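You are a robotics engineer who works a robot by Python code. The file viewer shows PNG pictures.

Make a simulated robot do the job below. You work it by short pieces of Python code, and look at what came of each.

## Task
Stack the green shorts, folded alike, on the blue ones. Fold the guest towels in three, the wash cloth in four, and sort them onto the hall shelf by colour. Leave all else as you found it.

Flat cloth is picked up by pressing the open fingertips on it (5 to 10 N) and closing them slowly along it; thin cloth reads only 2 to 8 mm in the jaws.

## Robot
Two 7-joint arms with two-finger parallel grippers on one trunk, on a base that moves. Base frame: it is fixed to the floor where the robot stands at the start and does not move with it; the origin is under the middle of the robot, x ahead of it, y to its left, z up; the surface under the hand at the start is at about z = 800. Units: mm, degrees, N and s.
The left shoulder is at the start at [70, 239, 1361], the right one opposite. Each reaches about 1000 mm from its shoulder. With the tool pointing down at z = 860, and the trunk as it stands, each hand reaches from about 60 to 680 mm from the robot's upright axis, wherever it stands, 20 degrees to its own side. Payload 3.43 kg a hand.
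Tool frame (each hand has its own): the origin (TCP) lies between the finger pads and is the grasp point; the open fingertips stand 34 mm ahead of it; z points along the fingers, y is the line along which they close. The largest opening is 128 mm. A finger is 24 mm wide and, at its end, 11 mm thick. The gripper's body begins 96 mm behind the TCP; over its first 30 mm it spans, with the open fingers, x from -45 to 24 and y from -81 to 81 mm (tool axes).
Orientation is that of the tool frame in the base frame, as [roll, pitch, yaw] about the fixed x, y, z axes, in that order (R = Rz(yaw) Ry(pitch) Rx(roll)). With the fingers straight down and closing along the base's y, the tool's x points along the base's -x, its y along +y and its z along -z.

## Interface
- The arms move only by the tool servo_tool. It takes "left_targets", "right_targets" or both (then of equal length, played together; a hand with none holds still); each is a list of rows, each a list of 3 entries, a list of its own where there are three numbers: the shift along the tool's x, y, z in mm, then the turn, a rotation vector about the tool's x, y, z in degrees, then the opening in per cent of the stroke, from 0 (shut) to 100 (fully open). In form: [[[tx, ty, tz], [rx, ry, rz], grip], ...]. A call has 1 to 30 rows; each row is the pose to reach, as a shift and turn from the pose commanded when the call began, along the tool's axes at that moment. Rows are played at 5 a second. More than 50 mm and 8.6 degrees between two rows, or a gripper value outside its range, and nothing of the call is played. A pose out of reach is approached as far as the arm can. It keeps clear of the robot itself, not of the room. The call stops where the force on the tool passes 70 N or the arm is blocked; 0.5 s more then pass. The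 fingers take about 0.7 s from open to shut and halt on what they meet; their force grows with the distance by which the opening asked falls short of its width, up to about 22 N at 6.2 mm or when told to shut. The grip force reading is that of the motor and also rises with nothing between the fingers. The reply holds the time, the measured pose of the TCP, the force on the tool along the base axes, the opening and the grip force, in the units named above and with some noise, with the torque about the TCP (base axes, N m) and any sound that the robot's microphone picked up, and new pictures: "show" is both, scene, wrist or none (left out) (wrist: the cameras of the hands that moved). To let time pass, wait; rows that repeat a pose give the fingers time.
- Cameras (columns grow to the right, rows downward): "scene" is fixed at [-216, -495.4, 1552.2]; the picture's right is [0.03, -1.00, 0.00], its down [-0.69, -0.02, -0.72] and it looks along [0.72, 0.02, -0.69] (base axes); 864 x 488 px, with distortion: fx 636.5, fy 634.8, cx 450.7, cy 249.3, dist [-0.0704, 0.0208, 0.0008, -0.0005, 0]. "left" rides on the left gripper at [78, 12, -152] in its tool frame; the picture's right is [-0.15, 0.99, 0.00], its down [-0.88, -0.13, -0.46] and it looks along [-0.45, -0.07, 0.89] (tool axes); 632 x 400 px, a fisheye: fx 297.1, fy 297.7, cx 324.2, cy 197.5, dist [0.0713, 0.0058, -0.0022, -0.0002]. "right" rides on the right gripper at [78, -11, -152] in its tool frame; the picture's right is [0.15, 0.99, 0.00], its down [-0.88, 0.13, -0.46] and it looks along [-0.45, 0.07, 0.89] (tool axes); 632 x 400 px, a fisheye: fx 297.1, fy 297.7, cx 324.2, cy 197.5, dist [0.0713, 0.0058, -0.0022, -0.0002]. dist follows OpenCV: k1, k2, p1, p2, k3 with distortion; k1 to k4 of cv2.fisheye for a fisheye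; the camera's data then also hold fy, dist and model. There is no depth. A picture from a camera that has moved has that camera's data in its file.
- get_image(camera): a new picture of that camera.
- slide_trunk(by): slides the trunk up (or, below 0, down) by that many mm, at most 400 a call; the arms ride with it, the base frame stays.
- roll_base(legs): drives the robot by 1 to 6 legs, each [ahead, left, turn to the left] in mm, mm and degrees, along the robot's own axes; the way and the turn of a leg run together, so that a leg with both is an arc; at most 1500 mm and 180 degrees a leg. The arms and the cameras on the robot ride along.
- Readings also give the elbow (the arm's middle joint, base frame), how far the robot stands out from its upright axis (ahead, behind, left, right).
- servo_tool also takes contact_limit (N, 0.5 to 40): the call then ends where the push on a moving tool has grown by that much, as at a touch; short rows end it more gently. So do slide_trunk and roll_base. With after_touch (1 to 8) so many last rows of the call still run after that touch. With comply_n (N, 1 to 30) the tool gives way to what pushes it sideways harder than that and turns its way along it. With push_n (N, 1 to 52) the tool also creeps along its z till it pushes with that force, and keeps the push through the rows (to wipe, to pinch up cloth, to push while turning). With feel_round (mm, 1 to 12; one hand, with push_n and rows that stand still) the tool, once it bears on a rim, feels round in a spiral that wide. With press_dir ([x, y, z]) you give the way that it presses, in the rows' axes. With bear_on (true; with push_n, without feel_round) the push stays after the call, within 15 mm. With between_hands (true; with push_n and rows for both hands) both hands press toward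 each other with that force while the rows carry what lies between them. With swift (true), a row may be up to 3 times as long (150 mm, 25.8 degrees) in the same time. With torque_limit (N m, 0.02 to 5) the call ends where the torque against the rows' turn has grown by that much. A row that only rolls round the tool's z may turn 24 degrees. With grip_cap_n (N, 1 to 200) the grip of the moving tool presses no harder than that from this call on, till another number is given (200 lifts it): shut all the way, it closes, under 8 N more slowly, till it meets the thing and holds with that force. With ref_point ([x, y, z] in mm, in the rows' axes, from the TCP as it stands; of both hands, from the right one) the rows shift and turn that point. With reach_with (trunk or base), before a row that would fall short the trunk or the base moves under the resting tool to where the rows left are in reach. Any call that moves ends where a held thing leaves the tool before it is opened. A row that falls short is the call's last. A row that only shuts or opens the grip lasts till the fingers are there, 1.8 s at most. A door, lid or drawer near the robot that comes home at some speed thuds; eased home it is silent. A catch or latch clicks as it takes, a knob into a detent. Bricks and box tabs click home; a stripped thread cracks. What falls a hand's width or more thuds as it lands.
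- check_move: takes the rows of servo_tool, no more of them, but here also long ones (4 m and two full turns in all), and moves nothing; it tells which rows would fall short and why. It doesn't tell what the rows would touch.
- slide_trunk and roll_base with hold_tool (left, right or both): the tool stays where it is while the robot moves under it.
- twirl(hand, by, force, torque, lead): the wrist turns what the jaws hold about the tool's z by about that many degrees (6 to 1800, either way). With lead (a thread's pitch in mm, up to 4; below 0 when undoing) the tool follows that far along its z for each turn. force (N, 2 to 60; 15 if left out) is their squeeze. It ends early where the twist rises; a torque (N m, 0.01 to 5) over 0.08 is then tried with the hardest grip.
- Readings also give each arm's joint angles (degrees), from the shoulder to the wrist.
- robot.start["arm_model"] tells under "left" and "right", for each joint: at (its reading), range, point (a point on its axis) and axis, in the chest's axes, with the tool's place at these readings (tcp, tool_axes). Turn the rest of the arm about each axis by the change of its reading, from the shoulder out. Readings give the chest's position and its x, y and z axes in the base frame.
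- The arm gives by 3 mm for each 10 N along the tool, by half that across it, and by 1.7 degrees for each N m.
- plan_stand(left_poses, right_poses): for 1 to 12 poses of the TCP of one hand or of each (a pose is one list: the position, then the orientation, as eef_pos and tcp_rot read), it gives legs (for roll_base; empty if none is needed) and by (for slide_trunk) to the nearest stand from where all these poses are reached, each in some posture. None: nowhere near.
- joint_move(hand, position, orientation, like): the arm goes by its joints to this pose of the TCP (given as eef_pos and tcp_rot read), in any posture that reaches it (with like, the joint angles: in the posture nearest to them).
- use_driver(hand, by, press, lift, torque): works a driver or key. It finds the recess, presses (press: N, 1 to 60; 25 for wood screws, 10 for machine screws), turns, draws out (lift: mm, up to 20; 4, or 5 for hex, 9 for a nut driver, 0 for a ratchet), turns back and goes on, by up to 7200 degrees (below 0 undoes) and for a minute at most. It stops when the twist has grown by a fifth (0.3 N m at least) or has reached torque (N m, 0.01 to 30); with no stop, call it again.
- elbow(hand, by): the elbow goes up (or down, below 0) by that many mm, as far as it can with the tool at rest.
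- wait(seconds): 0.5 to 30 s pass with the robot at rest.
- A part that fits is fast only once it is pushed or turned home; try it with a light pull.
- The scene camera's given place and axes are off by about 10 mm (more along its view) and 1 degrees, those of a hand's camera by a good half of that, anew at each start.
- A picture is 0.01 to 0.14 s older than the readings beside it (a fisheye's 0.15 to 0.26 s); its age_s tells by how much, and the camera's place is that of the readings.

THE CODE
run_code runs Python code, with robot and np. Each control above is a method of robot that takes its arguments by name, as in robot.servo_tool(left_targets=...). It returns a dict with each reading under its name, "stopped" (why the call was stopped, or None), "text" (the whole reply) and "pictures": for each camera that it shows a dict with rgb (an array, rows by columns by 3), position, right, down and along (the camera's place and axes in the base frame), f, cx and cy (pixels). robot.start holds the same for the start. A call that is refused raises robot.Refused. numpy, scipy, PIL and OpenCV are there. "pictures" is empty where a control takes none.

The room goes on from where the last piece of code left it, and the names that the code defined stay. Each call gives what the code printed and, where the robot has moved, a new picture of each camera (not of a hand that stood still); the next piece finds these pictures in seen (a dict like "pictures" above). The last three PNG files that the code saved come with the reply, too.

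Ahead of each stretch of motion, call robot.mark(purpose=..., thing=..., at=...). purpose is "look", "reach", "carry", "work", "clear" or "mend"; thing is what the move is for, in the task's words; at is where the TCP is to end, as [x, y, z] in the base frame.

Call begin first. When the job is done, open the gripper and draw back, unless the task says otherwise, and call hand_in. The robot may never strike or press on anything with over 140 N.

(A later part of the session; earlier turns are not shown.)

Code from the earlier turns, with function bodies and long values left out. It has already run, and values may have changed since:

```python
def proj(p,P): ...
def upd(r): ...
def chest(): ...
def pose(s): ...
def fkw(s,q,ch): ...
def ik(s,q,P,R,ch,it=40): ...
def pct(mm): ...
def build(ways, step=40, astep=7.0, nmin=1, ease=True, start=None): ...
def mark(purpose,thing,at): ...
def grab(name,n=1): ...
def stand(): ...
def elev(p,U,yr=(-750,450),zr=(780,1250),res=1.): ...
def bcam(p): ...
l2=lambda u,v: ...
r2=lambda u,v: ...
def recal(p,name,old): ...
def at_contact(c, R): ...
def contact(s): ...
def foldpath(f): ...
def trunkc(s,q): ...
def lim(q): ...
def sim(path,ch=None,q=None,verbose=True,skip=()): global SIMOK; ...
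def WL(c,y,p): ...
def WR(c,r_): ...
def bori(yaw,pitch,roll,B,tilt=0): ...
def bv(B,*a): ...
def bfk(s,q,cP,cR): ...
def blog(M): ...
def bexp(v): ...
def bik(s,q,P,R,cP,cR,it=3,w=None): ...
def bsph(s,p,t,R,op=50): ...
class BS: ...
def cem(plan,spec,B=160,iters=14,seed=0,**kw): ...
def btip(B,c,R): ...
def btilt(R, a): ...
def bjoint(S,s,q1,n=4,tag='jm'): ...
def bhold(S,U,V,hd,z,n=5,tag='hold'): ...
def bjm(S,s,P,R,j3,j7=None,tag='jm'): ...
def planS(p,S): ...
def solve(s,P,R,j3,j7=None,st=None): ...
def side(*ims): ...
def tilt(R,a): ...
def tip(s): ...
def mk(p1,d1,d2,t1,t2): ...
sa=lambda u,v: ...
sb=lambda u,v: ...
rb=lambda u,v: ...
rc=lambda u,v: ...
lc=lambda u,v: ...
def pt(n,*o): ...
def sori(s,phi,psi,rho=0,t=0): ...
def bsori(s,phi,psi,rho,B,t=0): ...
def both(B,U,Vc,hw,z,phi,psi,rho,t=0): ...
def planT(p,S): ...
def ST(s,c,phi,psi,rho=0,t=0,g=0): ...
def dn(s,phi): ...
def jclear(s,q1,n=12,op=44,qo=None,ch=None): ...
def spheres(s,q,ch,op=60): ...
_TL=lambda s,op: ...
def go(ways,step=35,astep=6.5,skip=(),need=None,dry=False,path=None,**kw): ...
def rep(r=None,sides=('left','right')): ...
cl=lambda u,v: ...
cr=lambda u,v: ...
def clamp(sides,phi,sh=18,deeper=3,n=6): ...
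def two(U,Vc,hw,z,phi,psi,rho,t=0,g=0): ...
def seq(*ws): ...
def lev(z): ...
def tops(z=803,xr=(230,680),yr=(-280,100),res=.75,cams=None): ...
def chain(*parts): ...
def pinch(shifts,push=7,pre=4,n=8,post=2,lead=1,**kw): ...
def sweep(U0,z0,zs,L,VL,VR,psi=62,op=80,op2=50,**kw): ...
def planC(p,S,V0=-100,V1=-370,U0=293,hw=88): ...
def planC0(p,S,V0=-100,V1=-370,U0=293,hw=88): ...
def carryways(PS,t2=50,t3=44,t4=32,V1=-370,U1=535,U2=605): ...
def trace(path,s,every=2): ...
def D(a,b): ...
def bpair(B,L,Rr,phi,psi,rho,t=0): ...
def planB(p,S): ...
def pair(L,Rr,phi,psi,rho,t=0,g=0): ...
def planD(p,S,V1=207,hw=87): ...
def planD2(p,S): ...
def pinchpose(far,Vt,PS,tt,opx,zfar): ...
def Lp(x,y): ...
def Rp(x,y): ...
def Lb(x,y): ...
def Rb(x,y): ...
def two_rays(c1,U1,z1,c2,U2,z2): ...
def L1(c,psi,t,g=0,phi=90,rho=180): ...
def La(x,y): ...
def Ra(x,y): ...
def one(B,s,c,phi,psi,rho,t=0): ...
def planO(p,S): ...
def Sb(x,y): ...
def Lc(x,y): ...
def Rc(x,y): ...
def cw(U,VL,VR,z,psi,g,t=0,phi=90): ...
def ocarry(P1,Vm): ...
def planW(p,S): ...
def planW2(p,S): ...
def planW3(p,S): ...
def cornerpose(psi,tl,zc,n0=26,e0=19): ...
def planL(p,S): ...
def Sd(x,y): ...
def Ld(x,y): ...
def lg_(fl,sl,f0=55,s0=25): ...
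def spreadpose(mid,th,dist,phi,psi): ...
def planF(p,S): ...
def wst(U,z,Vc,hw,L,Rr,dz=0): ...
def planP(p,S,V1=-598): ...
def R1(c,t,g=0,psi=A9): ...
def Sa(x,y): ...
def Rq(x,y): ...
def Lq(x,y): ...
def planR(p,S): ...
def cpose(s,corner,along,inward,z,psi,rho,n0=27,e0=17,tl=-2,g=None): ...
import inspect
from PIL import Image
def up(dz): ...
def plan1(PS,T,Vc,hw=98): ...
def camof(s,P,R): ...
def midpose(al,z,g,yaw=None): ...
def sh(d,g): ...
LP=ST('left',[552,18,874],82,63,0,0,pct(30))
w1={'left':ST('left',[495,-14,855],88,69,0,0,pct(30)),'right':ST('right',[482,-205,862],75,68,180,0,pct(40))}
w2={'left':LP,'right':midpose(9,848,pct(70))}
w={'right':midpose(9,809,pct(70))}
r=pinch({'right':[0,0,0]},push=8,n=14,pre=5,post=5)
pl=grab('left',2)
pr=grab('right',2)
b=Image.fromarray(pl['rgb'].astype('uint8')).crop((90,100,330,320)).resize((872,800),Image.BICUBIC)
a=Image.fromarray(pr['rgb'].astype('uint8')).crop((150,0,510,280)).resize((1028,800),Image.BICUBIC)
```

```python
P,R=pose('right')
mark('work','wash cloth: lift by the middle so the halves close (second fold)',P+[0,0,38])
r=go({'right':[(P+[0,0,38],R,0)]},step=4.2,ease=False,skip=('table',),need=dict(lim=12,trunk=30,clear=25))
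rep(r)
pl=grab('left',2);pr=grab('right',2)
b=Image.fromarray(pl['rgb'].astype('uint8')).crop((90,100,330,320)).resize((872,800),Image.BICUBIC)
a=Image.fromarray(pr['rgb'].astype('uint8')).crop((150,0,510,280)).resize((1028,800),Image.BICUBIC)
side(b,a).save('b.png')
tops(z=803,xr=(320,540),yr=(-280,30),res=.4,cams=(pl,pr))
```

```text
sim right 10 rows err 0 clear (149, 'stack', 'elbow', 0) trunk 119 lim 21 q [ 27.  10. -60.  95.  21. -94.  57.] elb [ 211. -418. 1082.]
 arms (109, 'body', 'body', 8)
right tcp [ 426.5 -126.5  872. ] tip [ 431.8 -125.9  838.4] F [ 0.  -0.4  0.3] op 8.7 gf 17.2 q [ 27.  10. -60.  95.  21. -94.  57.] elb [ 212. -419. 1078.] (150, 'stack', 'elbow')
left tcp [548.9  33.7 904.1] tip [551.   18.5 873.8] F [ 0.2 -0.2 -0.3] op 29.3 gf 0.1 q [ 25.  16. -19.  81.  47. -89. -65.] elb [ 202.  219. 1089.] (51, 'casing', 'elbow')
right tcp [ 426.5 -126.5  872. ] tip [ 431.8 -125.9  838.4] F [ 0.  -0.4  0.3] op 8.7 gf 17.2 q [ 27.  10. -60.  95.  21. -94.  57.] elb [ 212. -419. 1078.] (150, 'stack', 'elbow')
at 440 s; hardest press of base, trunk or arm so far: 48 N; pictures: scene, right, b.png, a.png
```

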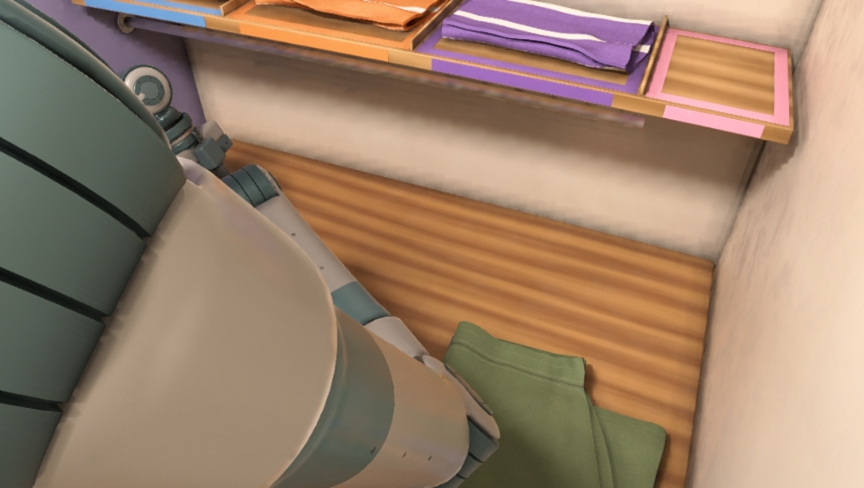

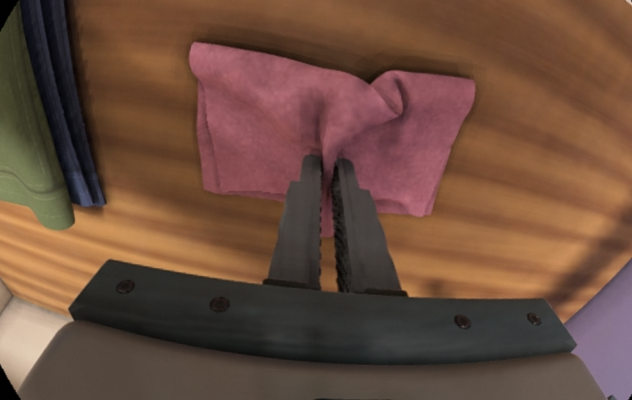

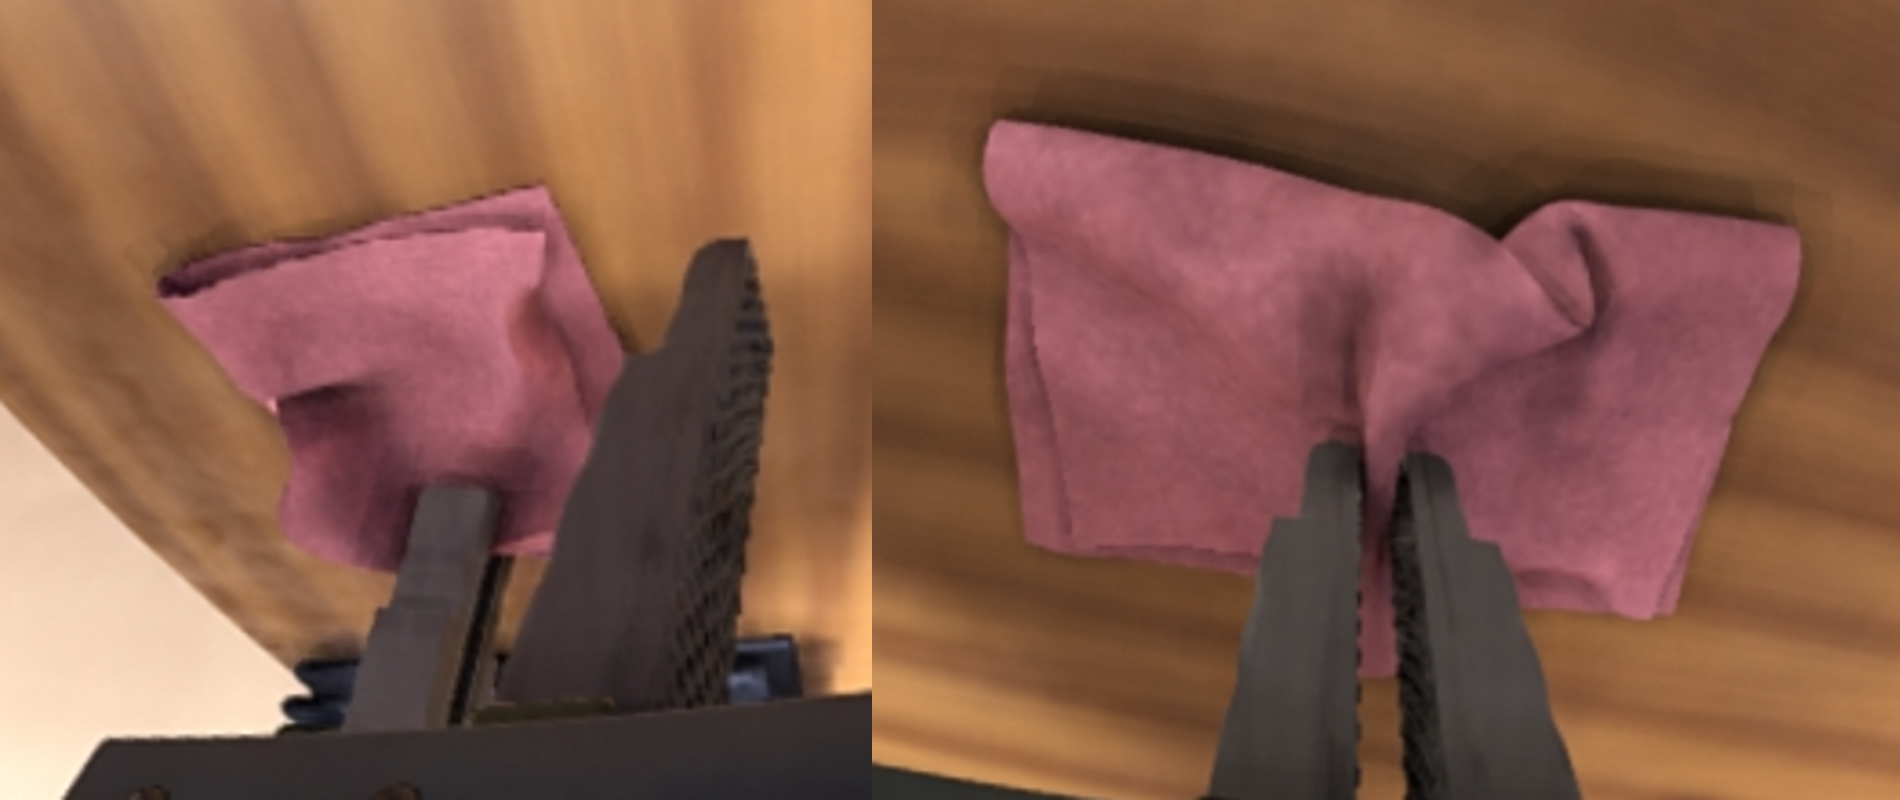

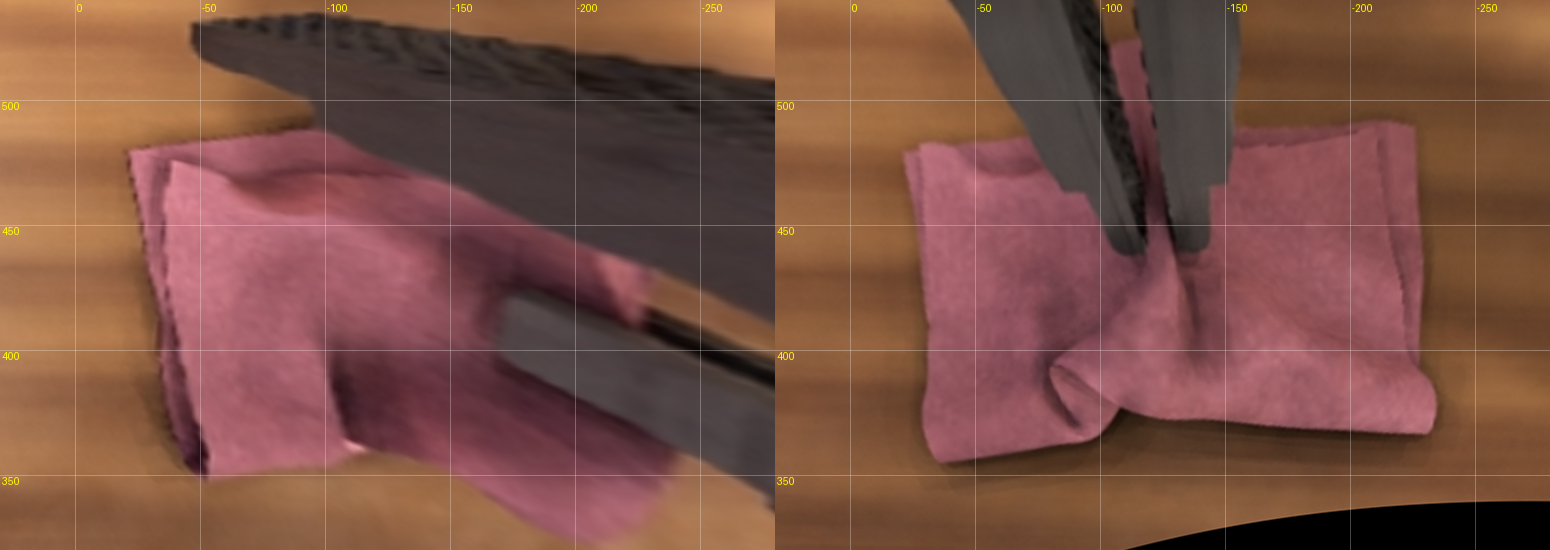

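```python
wa=[ST('right',[440,-127,885],2,81,0,2),ST('right',[470,-140,935],-4,81,0,10),ST('right',[510,-190,970],-22,81,0,18)]
mark('carry','wash cloth: to the pink field of the shelf',R1([705,-598,1206],43)[0])
r=go({'right':wa},step=11,astep=4,skip=('table',),need=dict(lim=12,trunk=30,clear=25))
rep(r)
pl=grab('left',1);pr=grab('right',1);ps=grab('scene',1)
side(Image.fromarray(pl['rgb'].astype('uint8')),Image.fromarray(pr['rgb'].astype('uint8'))).resize((1896,600),Image.BICUBIC).save('b.png')
```

```text
sim right 17 rows err 0 clear (140, 'shelf', 'body', 16) trunk 121 lim 11 q [  29.   13.  -51.  110.    8. -104.   75.] elb [ 223. -443. 1092.]
 arms (104, 'body', 'body', 3)
Traceback (most recent call last):
  File "code219", line 3, in <module>
    r=go({'right':wa},step=11,astep=4,skip=('table',),need=dict(lim=12,trunk=30,clear=25))
  File "code67", line 11, in go
    if bad: raise RuntimeError('NOT PLAYED '+str(bad))
            ^^^^^^^^^^^^^^^^^^^^^^^^^^^^^^^^^^^^^^^^^^
RuntimeError: NOT PLAYED ['lim']
at 440 s; hardest press of base, trunk or arm so far: 48 N; pictures: none, as the robot has not moved
```

```python
wa=[ST('right',[441,-127,885],2,81,0,4),ST('right',[472,-140,935],-4,81,0,15),ST('right',[510,-190,970],-22,81,0,24)]
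wb=[R1([585,-400,1120],48),R1([590,-560,1300],66),R1([700,-595,1335],66),R1([808,-598,1312],60)]
wl=[R1([778,-598,1280],55),R1([748,-598,1252],50),R1([722,-598,1226],46),R1([702,-598,1206],43)]
p=build({'right':wa},step=11,astep=4); sim(p,skip=('table',))
p=chain(({'right':wa},dict(step=11,astep=4)),({'right':wb},dict(step=25,astep=5)))
sim(p,skip=('table',))
p=chain(({'right':wa},dict(step=11,astep=4)),({'right':wb},dict(step=25,astep=5)),({'right':wl},dict(step=12,astep=5)))
sim(p,skip=('table',))
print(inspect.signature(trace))
trace(p,'right')
```

```text
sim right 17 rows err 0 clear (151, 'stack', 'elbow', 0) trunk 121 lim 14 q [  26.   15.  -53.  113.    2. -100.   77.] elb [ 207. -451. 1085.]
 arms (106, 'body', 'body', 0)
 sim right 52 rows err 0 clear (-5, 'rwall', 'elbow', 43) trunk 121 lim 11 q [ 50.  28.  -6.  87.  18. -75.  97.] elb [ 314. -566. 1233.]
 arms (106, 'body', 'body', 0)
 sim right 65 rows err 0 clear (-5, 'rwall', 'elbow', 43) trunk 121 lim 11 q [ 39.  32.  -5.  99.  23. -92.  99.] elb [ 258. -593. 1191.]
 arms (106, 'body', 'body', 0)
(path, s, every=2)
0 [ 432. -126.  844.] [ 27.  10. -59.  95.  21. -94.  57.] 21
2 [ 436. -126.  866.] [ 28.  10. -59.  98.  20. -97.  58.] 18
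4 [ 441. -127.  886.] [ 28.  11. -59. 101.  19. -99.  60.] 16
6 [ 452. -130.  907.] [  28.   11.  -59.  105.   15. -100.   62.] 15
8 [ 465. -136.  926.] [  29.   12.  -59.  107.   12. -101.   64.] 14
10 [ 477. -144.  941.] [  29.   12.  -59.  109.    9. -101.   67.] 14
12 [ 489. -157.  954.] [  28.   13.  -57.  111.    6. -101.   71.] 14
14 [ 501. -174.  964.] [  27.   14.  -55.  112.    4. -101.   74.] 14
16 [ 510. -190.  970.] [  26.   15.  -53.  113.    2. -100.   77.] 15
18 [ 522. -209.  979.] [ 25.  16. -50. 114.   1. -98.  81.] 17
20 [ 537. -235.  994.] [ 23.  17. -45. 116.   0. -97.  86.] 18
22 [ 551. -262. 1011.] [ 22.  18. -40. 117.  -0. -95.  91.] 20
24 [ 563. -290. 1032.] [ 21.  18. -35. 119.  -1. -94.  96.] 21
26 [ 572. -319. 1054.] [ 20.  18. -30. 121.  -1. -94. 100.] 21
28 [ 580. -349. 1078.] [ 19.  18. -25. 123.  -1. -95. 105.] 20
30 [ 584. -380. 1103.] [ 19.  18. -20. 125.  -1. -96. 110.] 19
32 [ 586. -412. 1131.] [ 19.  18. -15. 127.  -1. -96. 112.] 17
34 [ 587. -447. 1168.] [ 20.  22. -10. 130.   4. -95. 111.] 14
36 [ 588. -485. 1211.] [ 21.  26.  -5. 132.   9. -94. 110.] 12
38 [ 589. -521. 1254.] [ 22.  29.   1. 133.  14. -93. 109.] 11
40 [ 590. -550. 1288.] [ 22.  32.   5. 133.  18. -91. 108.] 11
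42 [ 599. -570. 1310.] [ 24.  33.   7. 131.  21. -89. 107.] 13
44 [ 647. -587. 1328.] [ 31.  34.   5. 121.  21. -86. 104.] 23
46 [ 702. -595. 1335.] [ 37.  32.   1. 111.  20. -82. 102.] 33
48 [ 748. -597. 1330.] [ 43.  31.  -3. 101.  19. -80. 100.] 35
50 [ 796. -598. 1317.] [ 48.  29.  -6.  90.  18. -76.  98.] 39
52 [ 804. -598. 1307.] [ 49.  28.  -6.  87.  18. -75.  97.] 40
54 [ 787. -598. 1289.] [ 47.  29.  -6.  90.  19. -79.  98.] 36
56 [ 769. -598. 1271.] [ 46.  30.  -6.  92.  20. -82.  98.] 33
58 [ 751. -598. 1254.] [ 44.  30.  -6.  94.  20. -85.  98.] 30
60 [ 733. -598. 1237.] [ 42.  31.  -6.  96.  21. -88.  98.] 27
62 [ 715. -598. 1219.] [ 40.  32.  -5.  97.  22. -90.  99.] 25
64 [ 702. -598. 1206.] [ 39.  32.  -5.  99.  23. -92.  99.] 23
at 440 s; hardest press of base, trunk or arm so far: 48 N; pictures: none, as the robot has not moved
```

```python
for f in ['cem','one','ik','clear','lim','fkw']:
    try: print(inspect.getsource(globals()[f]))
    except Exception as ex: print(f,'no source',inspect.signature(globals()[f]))
print(BS, stand())
```

```text
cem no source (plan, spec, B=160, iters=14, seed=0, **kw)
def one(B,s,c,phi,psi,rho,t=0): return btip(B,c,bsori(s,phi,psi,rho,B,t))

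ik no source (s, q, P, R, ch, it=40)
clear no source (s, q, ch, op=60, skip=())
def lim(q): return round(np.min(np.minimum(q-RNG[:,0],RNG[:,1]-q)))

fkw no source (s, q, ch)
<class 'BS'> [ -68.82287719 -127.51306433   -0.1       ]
at 440 s; hardest press of base, trunk or arm so far: 48 N; pictures: none, as the robot has not moved
```

```python
import time
def carry(x):
    wa=[ST('right',[441,-127,885],2,81,0,4),ST('right',[472,-140,935],-4,81,0,15),ST('right',[510,x[0],970],x[1],81,0,24)]
    wb=[ST('right',[x[2],x[3],x[4]],x[5],x[6],180,x[7]),ST('right',[590,x[8],1290],x[9],x[10],180,x[11]),ST('right',[695,x[12],1345],x[13],x[14],180,x[15]),R1([805,-598,1312],x[16])]
    return wa,wb
def ev(x,verbose=False):
    wa,wb=carry(x)
    p=chain(({'right':wa},dict(step=30,astep=8,ease=False)),({'right':wb},dict(step=45,astep=9,ease=False)),({'right':wl},dict(step=45,astep=9,ease=False)))
    sim(p,skip=('table',),verbose=verbose); return dict(SIMOK)
x0=np.array([-190,-22, 585,-400,1120,90,99,48, -560,90,99,66, -595,90,99,66, 60.])
t0=time.time(); print(ev(x0,True),time.time()-t0)
for name,ch_ in [('left rise',{3:-330,8:-440,12:-560}),('psi',{6:108,10:112,14:105}),('both',{3:-330,8:-450,12:-560,6:105,10:108,14:103}),('t',{3:-330,8:-440,12:-560,7:55,11:78,15:75}),('phi',{3:-330,8:-440,12:-560,5:100,9:100,13:95})]:
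    x=x0.copy()
    for k,v in ch_.items(): x[k]=v
    print(name); ev(x,True)
```

```text
sim right 31 rows err 0 clear (-9, 'rwall', 'elbow', 21) trunk 123 lim 12 q [ 39.  33.  -6.  99.  23. -91. 100.] elb [ 256. -598. 1194.]
 arms (106, 'body', 'body', 0)
{'err': np.float64(0.013354596744225915), 'clear': -9, 'trunk': 123, 'lim': 12, 'arms': 106} 0.1464829444885254
left rise
 sim right 31 rows err 0 clear (10, 'shelf', 'finger', 30) trunk 122 lim 7 q [ 39.  30.  -3.  99.  21. -93.  97.] elb [ 261. -583. 1186.]
 arms (106, 'body', 'body', 0)
psi
 sim right 31 rows err 0 clear (9, 'rwall', 'elbow', 30) trunk 123 lim 11 q [ 39.  32.  -6.  99.  23. -92.  99.] elb [ 257. -595. 1192.]
 arms (106, 'body', 'body', 0)
both
 sim right 31 rows err 0 clear (10, 'shelf', 'finger', 30) trunk 118 lim 8 q [ 39.  30.  -3.  99.  21. -93.  97.] elb [ 261. -583. 1186.]
 arms (106, 'body', 'body', 0)
t
 sim right 31 rows err 0 clear (-16, 'rwall', 'elbow', 30) trunk 118 lim 6 q [ 40.  37. -11.  99.  27. -89. 105.] elb [ 250. -620. 1209.]
 arms (106, 'body', 'body', 0)
phi
 sim right 30 rows err 0 clear (10, 'shelf', 'finger', 29) trunk 123 lim 6 q [ 39.  31.  -4.  99.  22. -92.  98.] elb [ 259. -587. 1188.]
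 arms (106, 'body', 'body', 0)
at 440 s; hardest press of base, trunk or arm so far: 48 N; pictures: none, as the robot has not moved
```

```python
CH=chest()
def swivel(q,P,R,dz):
    q=q.copy(); z0=fkw('right',q,CH)[0][3][2]
    for i in range(200):
        q2=q.copy(); q2[1]+=np.sign(dz)*.4
        q2,_=ik('right',q2,P,R,CH); q=q2
        if (fkw('right',q,CH)[0][3][2]-z0)*np.sign(dz)>=abs(dz): break
    return q
SK=('table','shelf')
def ev2(x,cut,dz,verbose=False):
    wa,wb=carry(x); W=wa+wb
    p=build({'right':W[:cut]},step=35,astep=8,ease=False)
    q=sim(p,skip=('table',),verbose=verbose); a=dict(SIMOK)
    qq=swivel(q['right'],*W[cut-1][:2],dz) if dz else q['right']
    if verbose: print('  swivel',qq.round(),fkw('right',qq,CH)[0][3].round())
    p=build({'right':W[cut:]+wl},step=45,astep=9,ease=False,start={'right':W[cut-1][:2]})
    sim(p,q={'right':qq},skip=SK,verbose=verbose); b=dict(SIMOK)
    return {k:(max if k=='err' else min)(a[k],b[k]) for k in a}
for cut,dz in [(3,-15),(3,-30),(4,-15),(4,-25)]:
    print(cut,dz); print(ev2(x0,cut,dz,True))
```

```text
3 -15
 sim right 6 rows err 0 clear (153, 'rwall', 'elbow', 5) trunk 124 lim 14 q [  27.   15.  -53.  113.    2. -100.   77.] elb [ 208. -451. 1085.]
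 arms (106, 'body', 'body', 0)
  swivel [  23.   12.  -48.  113.   -2. -100.   71.] [ 187. -431. 1070.]
 sim right 26 rows err 0 clear (29, 'rwall', 'elbow', 17) trunk 122 lim 12 q [ 39.  28.  -0.  99.  19. -94.  94.] elb [ 266. -567. 1178.]
 arms (189, 'body', 'body', 0)
{'err': np.float64(0.011475590221307815), 'clear': 29, 'trunk': 122, 'lim': 12, 'arms': 106}
3 -30
 sim right 6 rows err 0 clear (153, 'rwall', 'elbow', 5) trunk 124 lim 14 q [  27.   15.  -53.  113.    2. -100.   77.] elb [ 208. -451. 1085.]
 arms (106, 'body', 'body', 0)
  swivel [  18.    7.  -42.  113.   -6. -100.   63.] [ 160. -402. 1055.]
 sim right 26 rows err 0 clear (41, 'back', 'finger', 21) trunk 99 lim 12 q [ 39.  21.   6.  99.  13. -96.  86.] elb [ 279. -528. 1166.]
 arms (189, 'body', 'body', 0)
{'err': np.float64(0.011712908598191761), 'clear': 41, 'trunk': 99, 'lim': 12, 'arms': 106}
4 -15
 sim right 15 rows err 0 clear (54, 'shelf', 'finger', 14) trunk 124 lim 14 q [ 19.  17. -16. 126.  -2. -97. 113.] elb [ 168. -488. 1076.]
 arms (106, 'body', 'body', 0)
  swivel [ 18.  10. -10. 126.  -5. -96. 104.] [ 161. -440. 1061.]
 sim right 17 rows err 0 clear (39, 'rwall', 'elbow', 8) trunk 130 lim 12 q [ 39.  26.   1.  99.  17. -94.  92.] elb [ 269. -558. 1175.]
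 arms (349, 'upper', 'upper', 0)
{'err': np.float64(0.010239922544717792), 'clear': 39, 'trunk': 124, 'lim': 12, 'arms': 106}
4 -25
 sim right 15 rows err 0 clear (54, 'shelf', 'finger', 14) trunk 124 lim 14 q [ 19.  17. -16. 126.  -2. -97. 113.] elb [ 168. -488. 1076.]
 arms (106, 'body', 'body', 0)
  swivel [ 17.  -6.   3. 126. -12. -93.  84.] [ 155. -329. 1054.]
 sim right 17 rows err 0 clear (40, 'back', 'finger', 12) trunk 83 lim 12 q [ 41.  13.  15.  99.   5. -97.  76.] elb [ 297. -476. 1160.]
 arms (349, 'upper', 'upper', 0)
{'err': np.float64(0.010803781288063453), 'clear': 40, 'trunk': 83, 'lim': 12, 'arms': 106}
at 440 s; hardest press of base, trunk or arm so far: 48 N; pictures: none, as the robot has not moved
```

```python
wa=[ST('right',[441,-127,885],2,81,0,4),ST('right',[472,-140,935],-4,81,0,15),ST('right',[510,-190,970],-22,81,0,24)]
mark('carry','wash cloth: to the pink field of the shelf',R1([705,-598,1206],43)[0])
r=go({'right':wa},step=11,astep=4,skip=('table',),need=dict(lim=12,trunk=30,clear=25))
pl=grab('left',1);pr=grab('right',1);ps=grab('scene',1)
side(Image.fromarray(pl['rgb'].astype('uint8')),Image.fromarray(pr['rgb'].astype('uint8'))).resize((1896,600),Image.BICUBIC).save('b.png')
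```

```text
sim right 17 rows err 0 clear (151, 'stack', 'elbow', 0) trunk 121 lim 14 q [  26.   15.  -53.  113.    2. -100.   77.] elb [ 207. -451. 1085.]
 arms (106, 'body', 'body', 0)
right tcp [ 492.6 -187.9  999. ] tip [ 510.6 -190.1  970.3] F [0.8 0.9 1. ] op 8.6 gf 16.5 q [  26.   14.  -54.  113.    1. -101.   77.] elb [ 209. -449. 1086.] (155, 'rwall', 'elbow')
at 444 s; hardest press of base, trunk or arm so far: 48 N; pictures: scene, right, b.png
```

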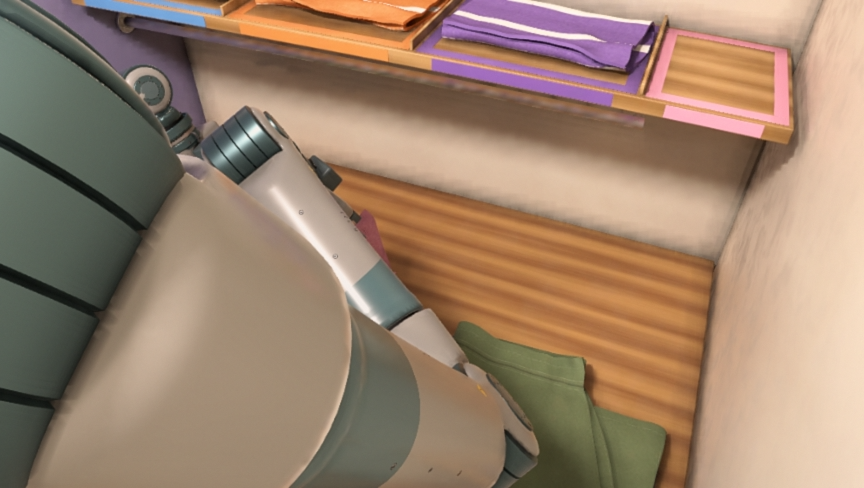

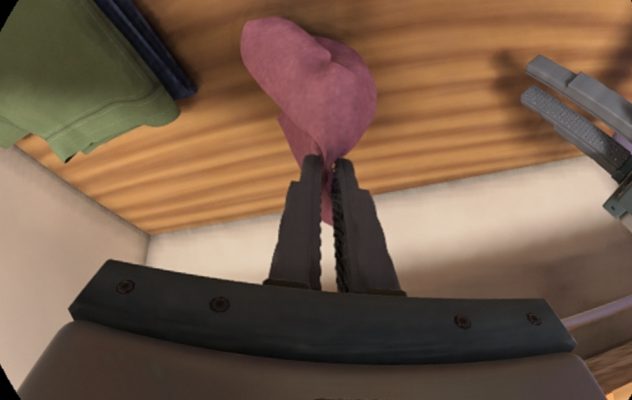

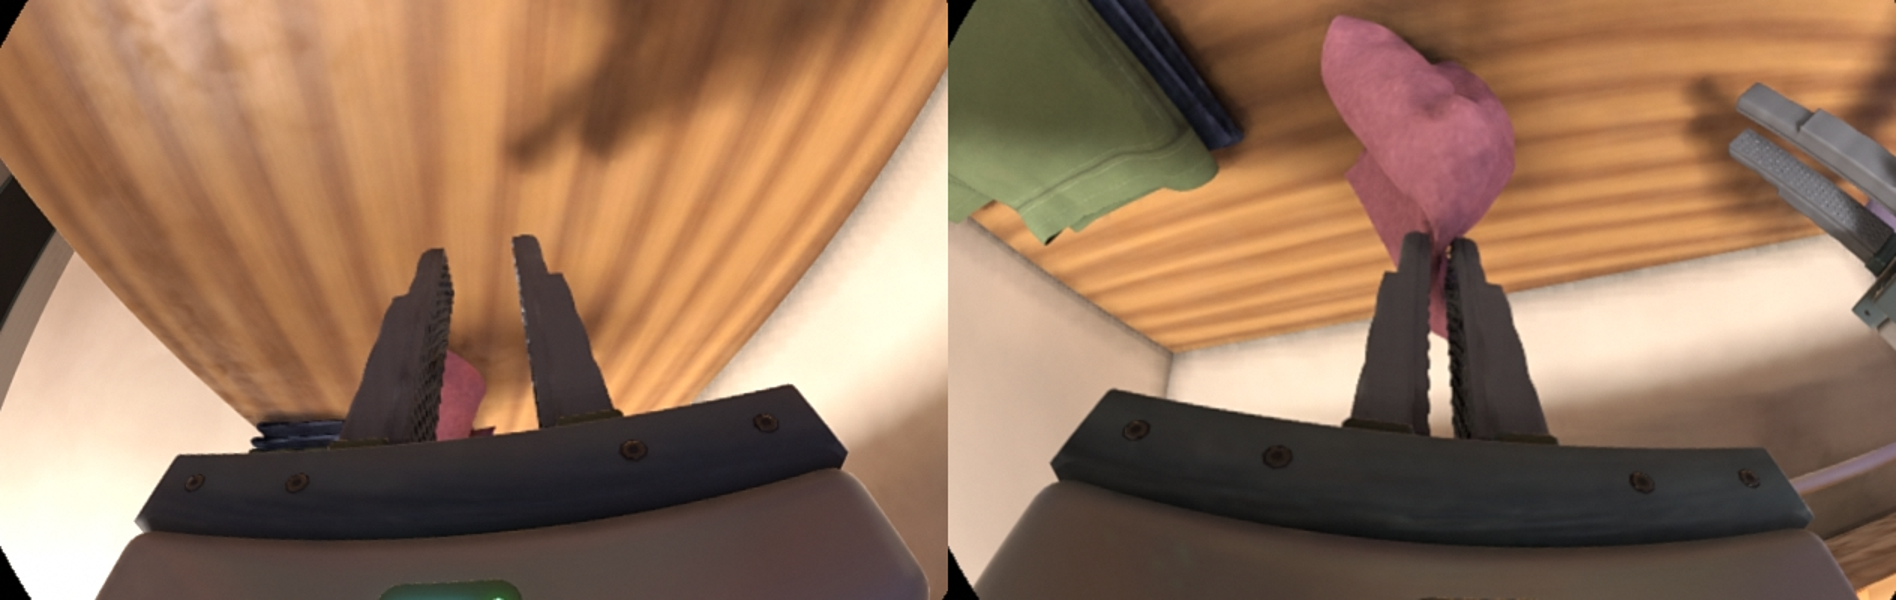

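```python
r=robot.elbow(hand='right',by=-27); upd(r); rep(r,sides=('right',))
wb=[R1([585,-400,1120],48),R1([590,-560,1300],66),R1([700,-595,1335],66),R1([805,-598,1312],60)]
p=build({'right':wb+wl},step=30,astep=6); sim(p,skip=SK)
CH=chest()
for W in ([wb[0]],[wb[0],R1([590,-480,1200],56)]):
    q=sim(build({'right':W},step=30,astep=6),verbose=False,skip=SK)['right']
    pts=fkw('right',q,CH)[0]
    tp=W[-1][0]+34*W[-1][1][:,2]
    print([np.round(proj(ps,x)) for x in (pts[3],pts[5],tp,tp-[0,0,110])])
```

```text
right tcp [ 493.2 -186.8  999.7] tip [ 511.2 -189.   971. ] F [-0.1 -0.6 -0.6] op 8.6 gf 16.5 q [  19.    8.  -44.  113.   -6. -100.   65.] elb [ 166. -407. 1060.] (141, 'stack', 'elbow')
 sim right 35 rows err 0 clear (43, 'back', 'finger', 29) trunk 104 lim 11 q [ 39.  22.   6.  99.  14. -96.  88.] elb [ 277. -534. 1167.]
 arms (175, 'body', 'body', 0)
[array([385., 498.]), array([431.,  81.]), array([528., 148.]), array([520., 218.])]
[array([462., 492.]), array([526.,  47.]), array([606., 100.]), array([591., 181.])]
at 446 s; hardest press of base, trunk or arm so far: 48 N; pictures: scene
```

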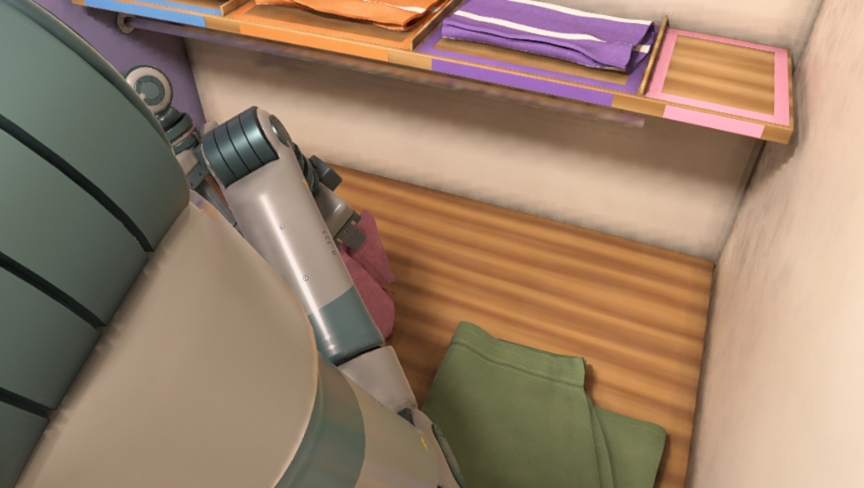

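```python
wb=[R1([585,-400,1120],46),R1([592,-560,1300],58),R1([700,-595,1340],63),R1([805,-598,1312],60)]
p=build({'right':wb+wl},step=30,astep=6); sim(p,skip=SK)
r=go({'right':wb[:1]},step=22,astep=5,need=dict(lim=12,trunk=30,clear=25))
pl=grab('left',1);pr=grab('right',1);ps=grab('scene',2)
side(Image.fromarray(ps['rgb'].astype('uint8')).crop((420,80,620,280)).resize((800,800),Image.BICUBIC),Image.fromarray(pr['rgb'].astype('uint8')).crop((140,0,500,280)).resize((1028,800),Image.BICUBIC)).save('b.png')
elev(ps,590,yr=(-520,-280),zr=(960,1180),res=.3).save('a.png')
```

```text
sim right 34 rows err 0 clear (41, 'back', 'finger', 28) trunk 105 lim 9 q [ 39.  20.   8.  99.  12. -96.  85.] elb [ 281. -521. 1164.]
 arms (175, 'body', 'body', 0)
 sim right 16 rows err 0 clear (53, 'shelf', 'finger', 15) trunk 104 lim 15 q [ 18.   5.  -6. 125.  -7. -98.  97.] elb [ 166. -406. 1059.]
 arms (175, 'body', 'body', 0)
right tcp [ 560.  -396.2 1144.1] tip [ 584.3 -401.5 1120.9] F [-0.2 -0.3  0.4] op 2.7 gf 3.2 q [ 18.   5.  -6. 126.  -8. -98.  96.] elb [ 162. -403. 1058.] (53, 'shelf', 'finger')
at 450 s; hardest press of base, trunk or arm so far: 48 N; pictures: scene, right, b.png, a.png
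```

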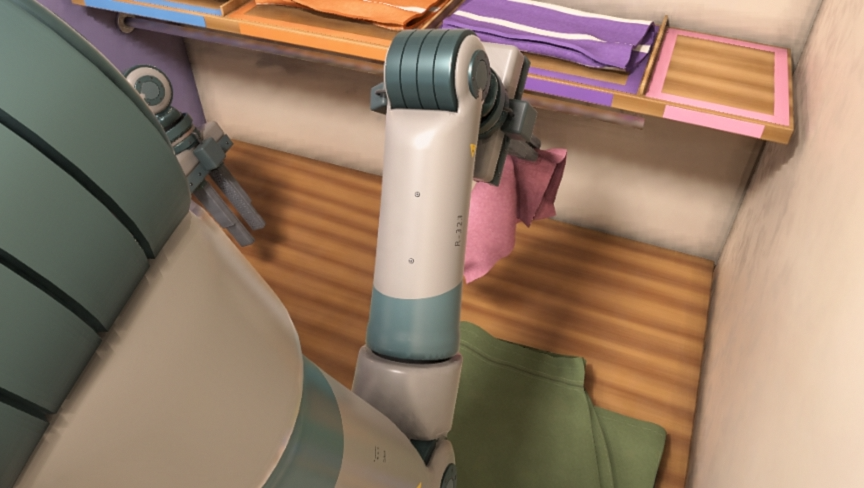

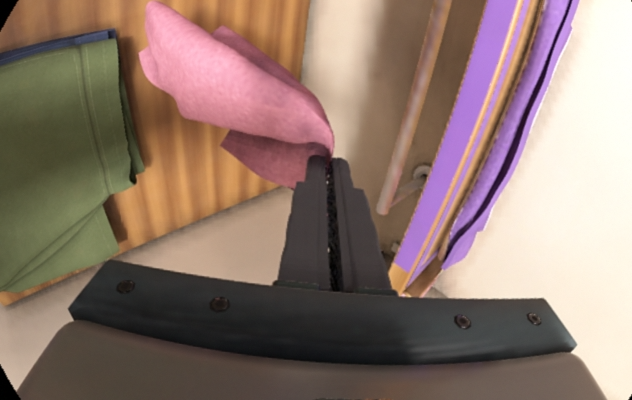

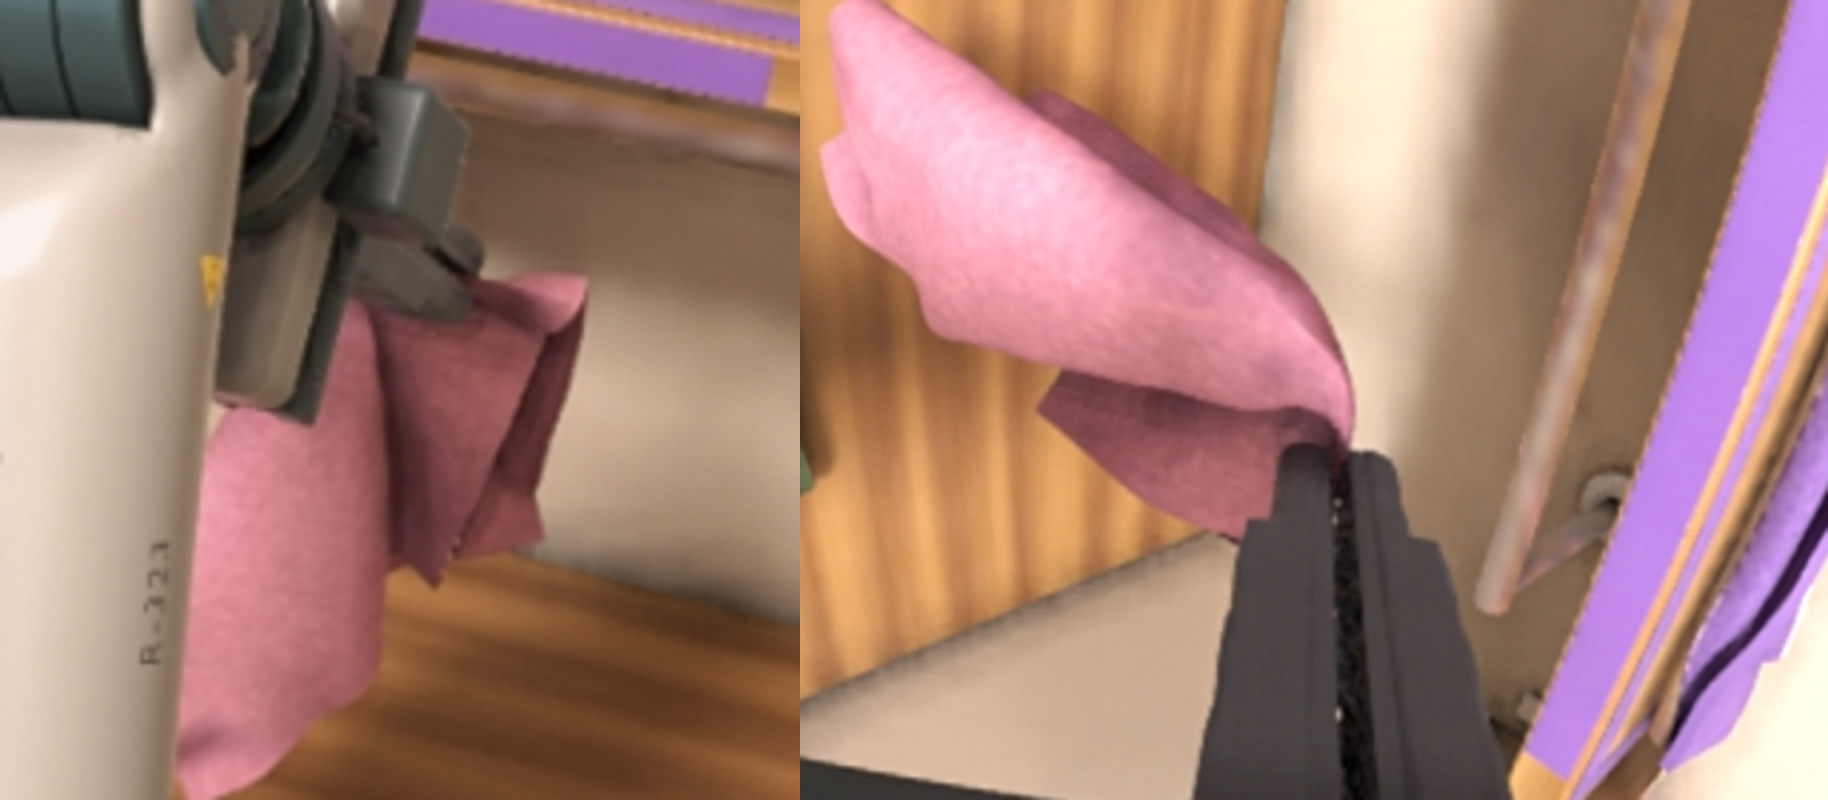

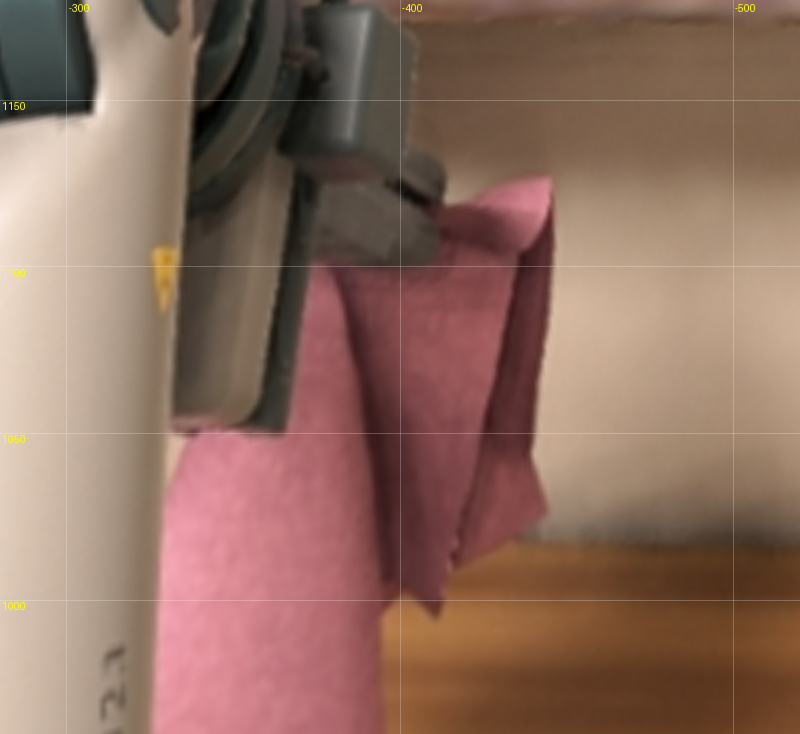

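```python
wr=[ST('right',[520,-270,1085],-40,81,0,36),ST('right',[400,-150,1055],-10,81,0,32),ST('right',[372,-130,1030],0,81,0,28)]
wd=[ST('right',[420,-127,985],2,81,0,22),ST('right',[465,-127,930],2,81,0,13),ST('right',[490,-127,875],2,81,0,5),ST('right',[497,-127,818],2,81,0,0)]
p=chain(({'right':wr},dict(step=28,astep=6)),({'right':wd},dict(step=16,astep=5)))
sim(p,skip=('table',)); trace(p,'right')
side(Image.fromarray(pl['rgb'].astype('uint8')),Image.fromarray(pr['rgb'].astype('uint8'))).resize((1896,600),Image.BICUBIC).save('b.png')
```

```text
sim right 36 rows err 0 clear (55, 'shelf', 'finger', 0) trunk 80 lim 0 q [ 25.   1. -45.  80.  12. -90.  42.] elb [ 205. -357. 1076.]
 arms (87, 'body', 'body', 34)
0 [ 584. -395. 1119.] [ 18.   5.  -7. 126.  -7. -98.  95.] 17
2 [ 577. -368. 1112.] [ 18.   7. -13. 126.  -7. -99.  90.] 16
4 [ 563. -339. 1104.] [  17.    9.  -19.  127.   -8. -101.   84.] 14
6 [ 545. -308. 1095.] [  18.   10.  -25.  128.   -9. -103.   79.] 12
8 [ 524. -276. 1086.] [  18.   11.  -33.  129.  -10. -106.   73.] 9
10 [ 495. -238. 1078.] [  18.   11.  -40.  131.  -12. -108.   69.] 7
12 [ 453. -196. 1070.] [  18.    9.  -49.  133.  -15. -111.   65.] 4
14 [ 411. -159. 1060.] [  17.    8.  -57.  134.  -19. -114.   62.] 1
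16 [ 379. -135. 1038.] [  15.    6.  -61.  133.  -19. -115.   54.] 0
18 [ 378. -130. 1025.] [  15.    7.  -61.  131.  -16. -114.   53.] 1
20 [ 400. -128. 1005.] [  16.    7.  -58.  126.  -12. -111.   52.] 4
22 [ 421. -127.  984.] [  18.    7.  -55.  121.   -7. -108.   51.] 7
24 [ 441. -127.  962.] [  19.    6.  -52.  116.   -2. -105.   50.] 10
26 [ 460. -127.  938.] [  20.    6.  -50.  109.    2. -103.   48.] 12
28 [ 475. -127.  913.] [  22.    5.  -48.  102.    5. -100.   47.] 15
30 [ 487. -127.  885.] [ 23.   4. -46.  95.   8. -98.  45.] 17
32 [ 494. -127.  856.] [ 24.   3. -45.  89.  10. -95.  44.] 20
34 [ 497. -127.  826.] [ 25.   2. -45.  82.  12. -91.  42.] 24
at 450 s; hardest press of base, trunk or arm so far: 48 N; pictures: b.png
```

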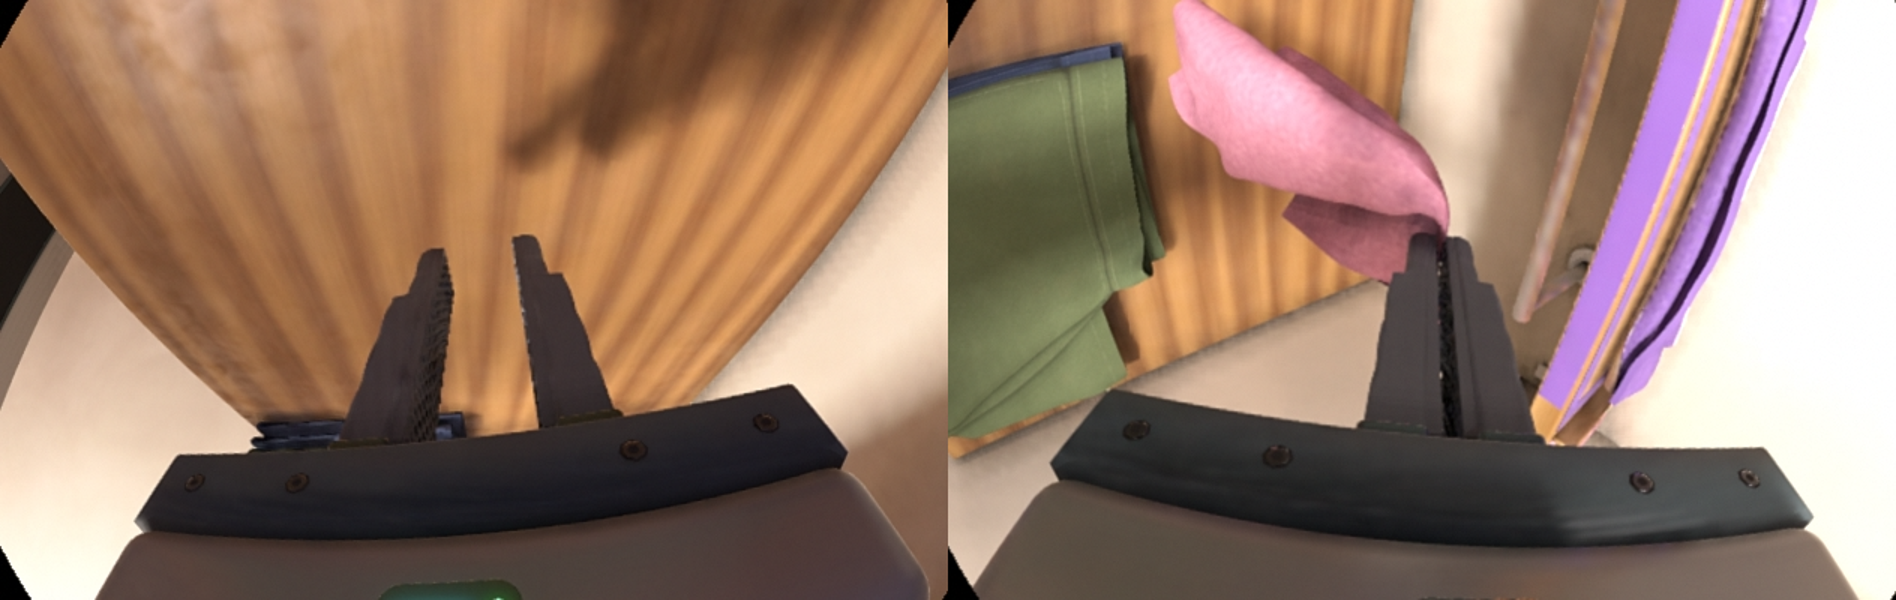

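```python
wr=[ST('right',[545,-290,1112],-50,81,0,42),ST('right',[440,-165,1075],-15,81,0,46),ST('right',[400,-130,1028],-2,81,0,41)]
wd=[ST('right',[440,-127,985],2,81,0,29),ST('right',[478,-127,930],2,81,0,16),ST('right',[500,-127,875],2,81,0,6),ST('right',[505,-127,820],2,81,0,0)]
p=chain(({'right':wr},dict(step=28,astep=6)),({'right':wd},dict(step=16,astep=5)))
sim(p,skip=('table',)); trace(p,'right')
```

```text
sim right 34 rows err 0 clear (54, 'shelf', 'finger', 0) trunk 68 lim 11 q [ 27.   2. -46.  79.  14. -89.  43.] elb [ 216. -360. 1082.]
 arms (86, 'body', 'body', 32)
0 [ 584. -395. 1121.] [ 18.   5.  -7. 126.  -8. -98.  95.] 17
2 [ 578. -365. 1120.] [ 18.   7. -13. 127.  -9. -99.  90.] 16
4 [ 566. -334. 1117.] [  18.    9.  -20.  128.  -10. -100.   85.] 15
6 [ 550. -300. 1113.] [  18.   10.  -27.  129.  -12. -102.   79.] 13
8 [ 529. -263. 1108.] [  18.   10.  -35.  131.  -16. -102.   75.] 13
10 [ 494. -221. 1098.] [  16.   11.  -45.  132.  -22. -102.   71.] 12
12 [ 456. -181. 1083.] [  15.   11.  -55.  133.  -28. -102.   67.] 11
14 [ 423. -149. 1059.] [  14.   10.  -63.  131.  -31. -103.   62.] 12
16 [ 400. -130. 1028.] [  14.   10.  -67.  129.  -30. -102.   59.] 13
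18 [ 416. -128. 1012.] [  15.   10.  -63.  126.  -23. -102.   57.] 13
20 [ 436. -127.  990.] [  18.    9.  -59.  122.  -14. -102.   54.] 13
22 [ 455. -127.  966.] [  20.    8.  -56.  116.   -7. -101.   53.] 14
24 [ 472. -127.  942.] [  21.    7.  -52.  110.   -0. -100.   51.] 15
26 [ 486. -127.  915.] [ 23.   6. -50. 103.   5. -98.  49.] 17
28 [ 497. -127.  887.] [ 25.   5. -48.  95.   9. -96.  47.] 19
30 [ 503. -127.  858.] [ 26.   3. -47.  88.  12. -93.  45.] 22
32 [ 505. -127.  828.] [ 26.   2. -47.  81.  14. -90.  43.] 25
at 450 s; hardest press of base, trunk or arm so far: 48 N; pictures: none, as the robot has not moved
```

```python
wr=[ST('right',[548,-290,1110],-50,81,0,44),ST('right',[448,-165,1072],-15,81,0,48),ST('right',[404,-130,1026],-2,81,0,42)]
wd=[ST('right',[442,-127,987],2,81,0,30),ST('right',[478,-127,940],2,81,0,18)]
mark('mend','wash cloth: lay it back on the table, its half fold opened',wd[-1][0])
p=chain(({'right':wr},dict(step=26,astep=6)),({'right':wd},dict(step=14,astep=5)))
r=go(None,path=p,skip=('table',),need=dict(lim=12,trunk=30,clear=25))
pl=grab('left',2);pr=grab('right',2);ps=grab('scene',2)
side(Image.fromarray(pl['rgb'].astype('uint8')),Image.fromarray(pr['rgb'].astype('uint8'))).resize((1896,600),Image.BICUBIC).save('b.png')
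```

```text
sim right 27 rows err 0 clear (54, 'shelf', 'finger', 0) trunk 66 lim 12 q [ 21.   6. -51. 108.  -0. -99.  49.] elb [ 178. -392. 1063.]
 arms (116, 'body', 'body', 26)
right tcp [ 459.4 -127.5  968.6] tip [ 474.8 -127.3  938.3] F [-0.8 -0.2  0. ] op 2.7 gf 3.8 q [  21.    6.  -51.  109.   -1. -100.   50.] elb [ 175. -396. 1060.] (141, 'stack', 'elbow')
at 456 s; hardest press of base, trunk or arm so far: 48 N; pictures: scene, right, b.png
```

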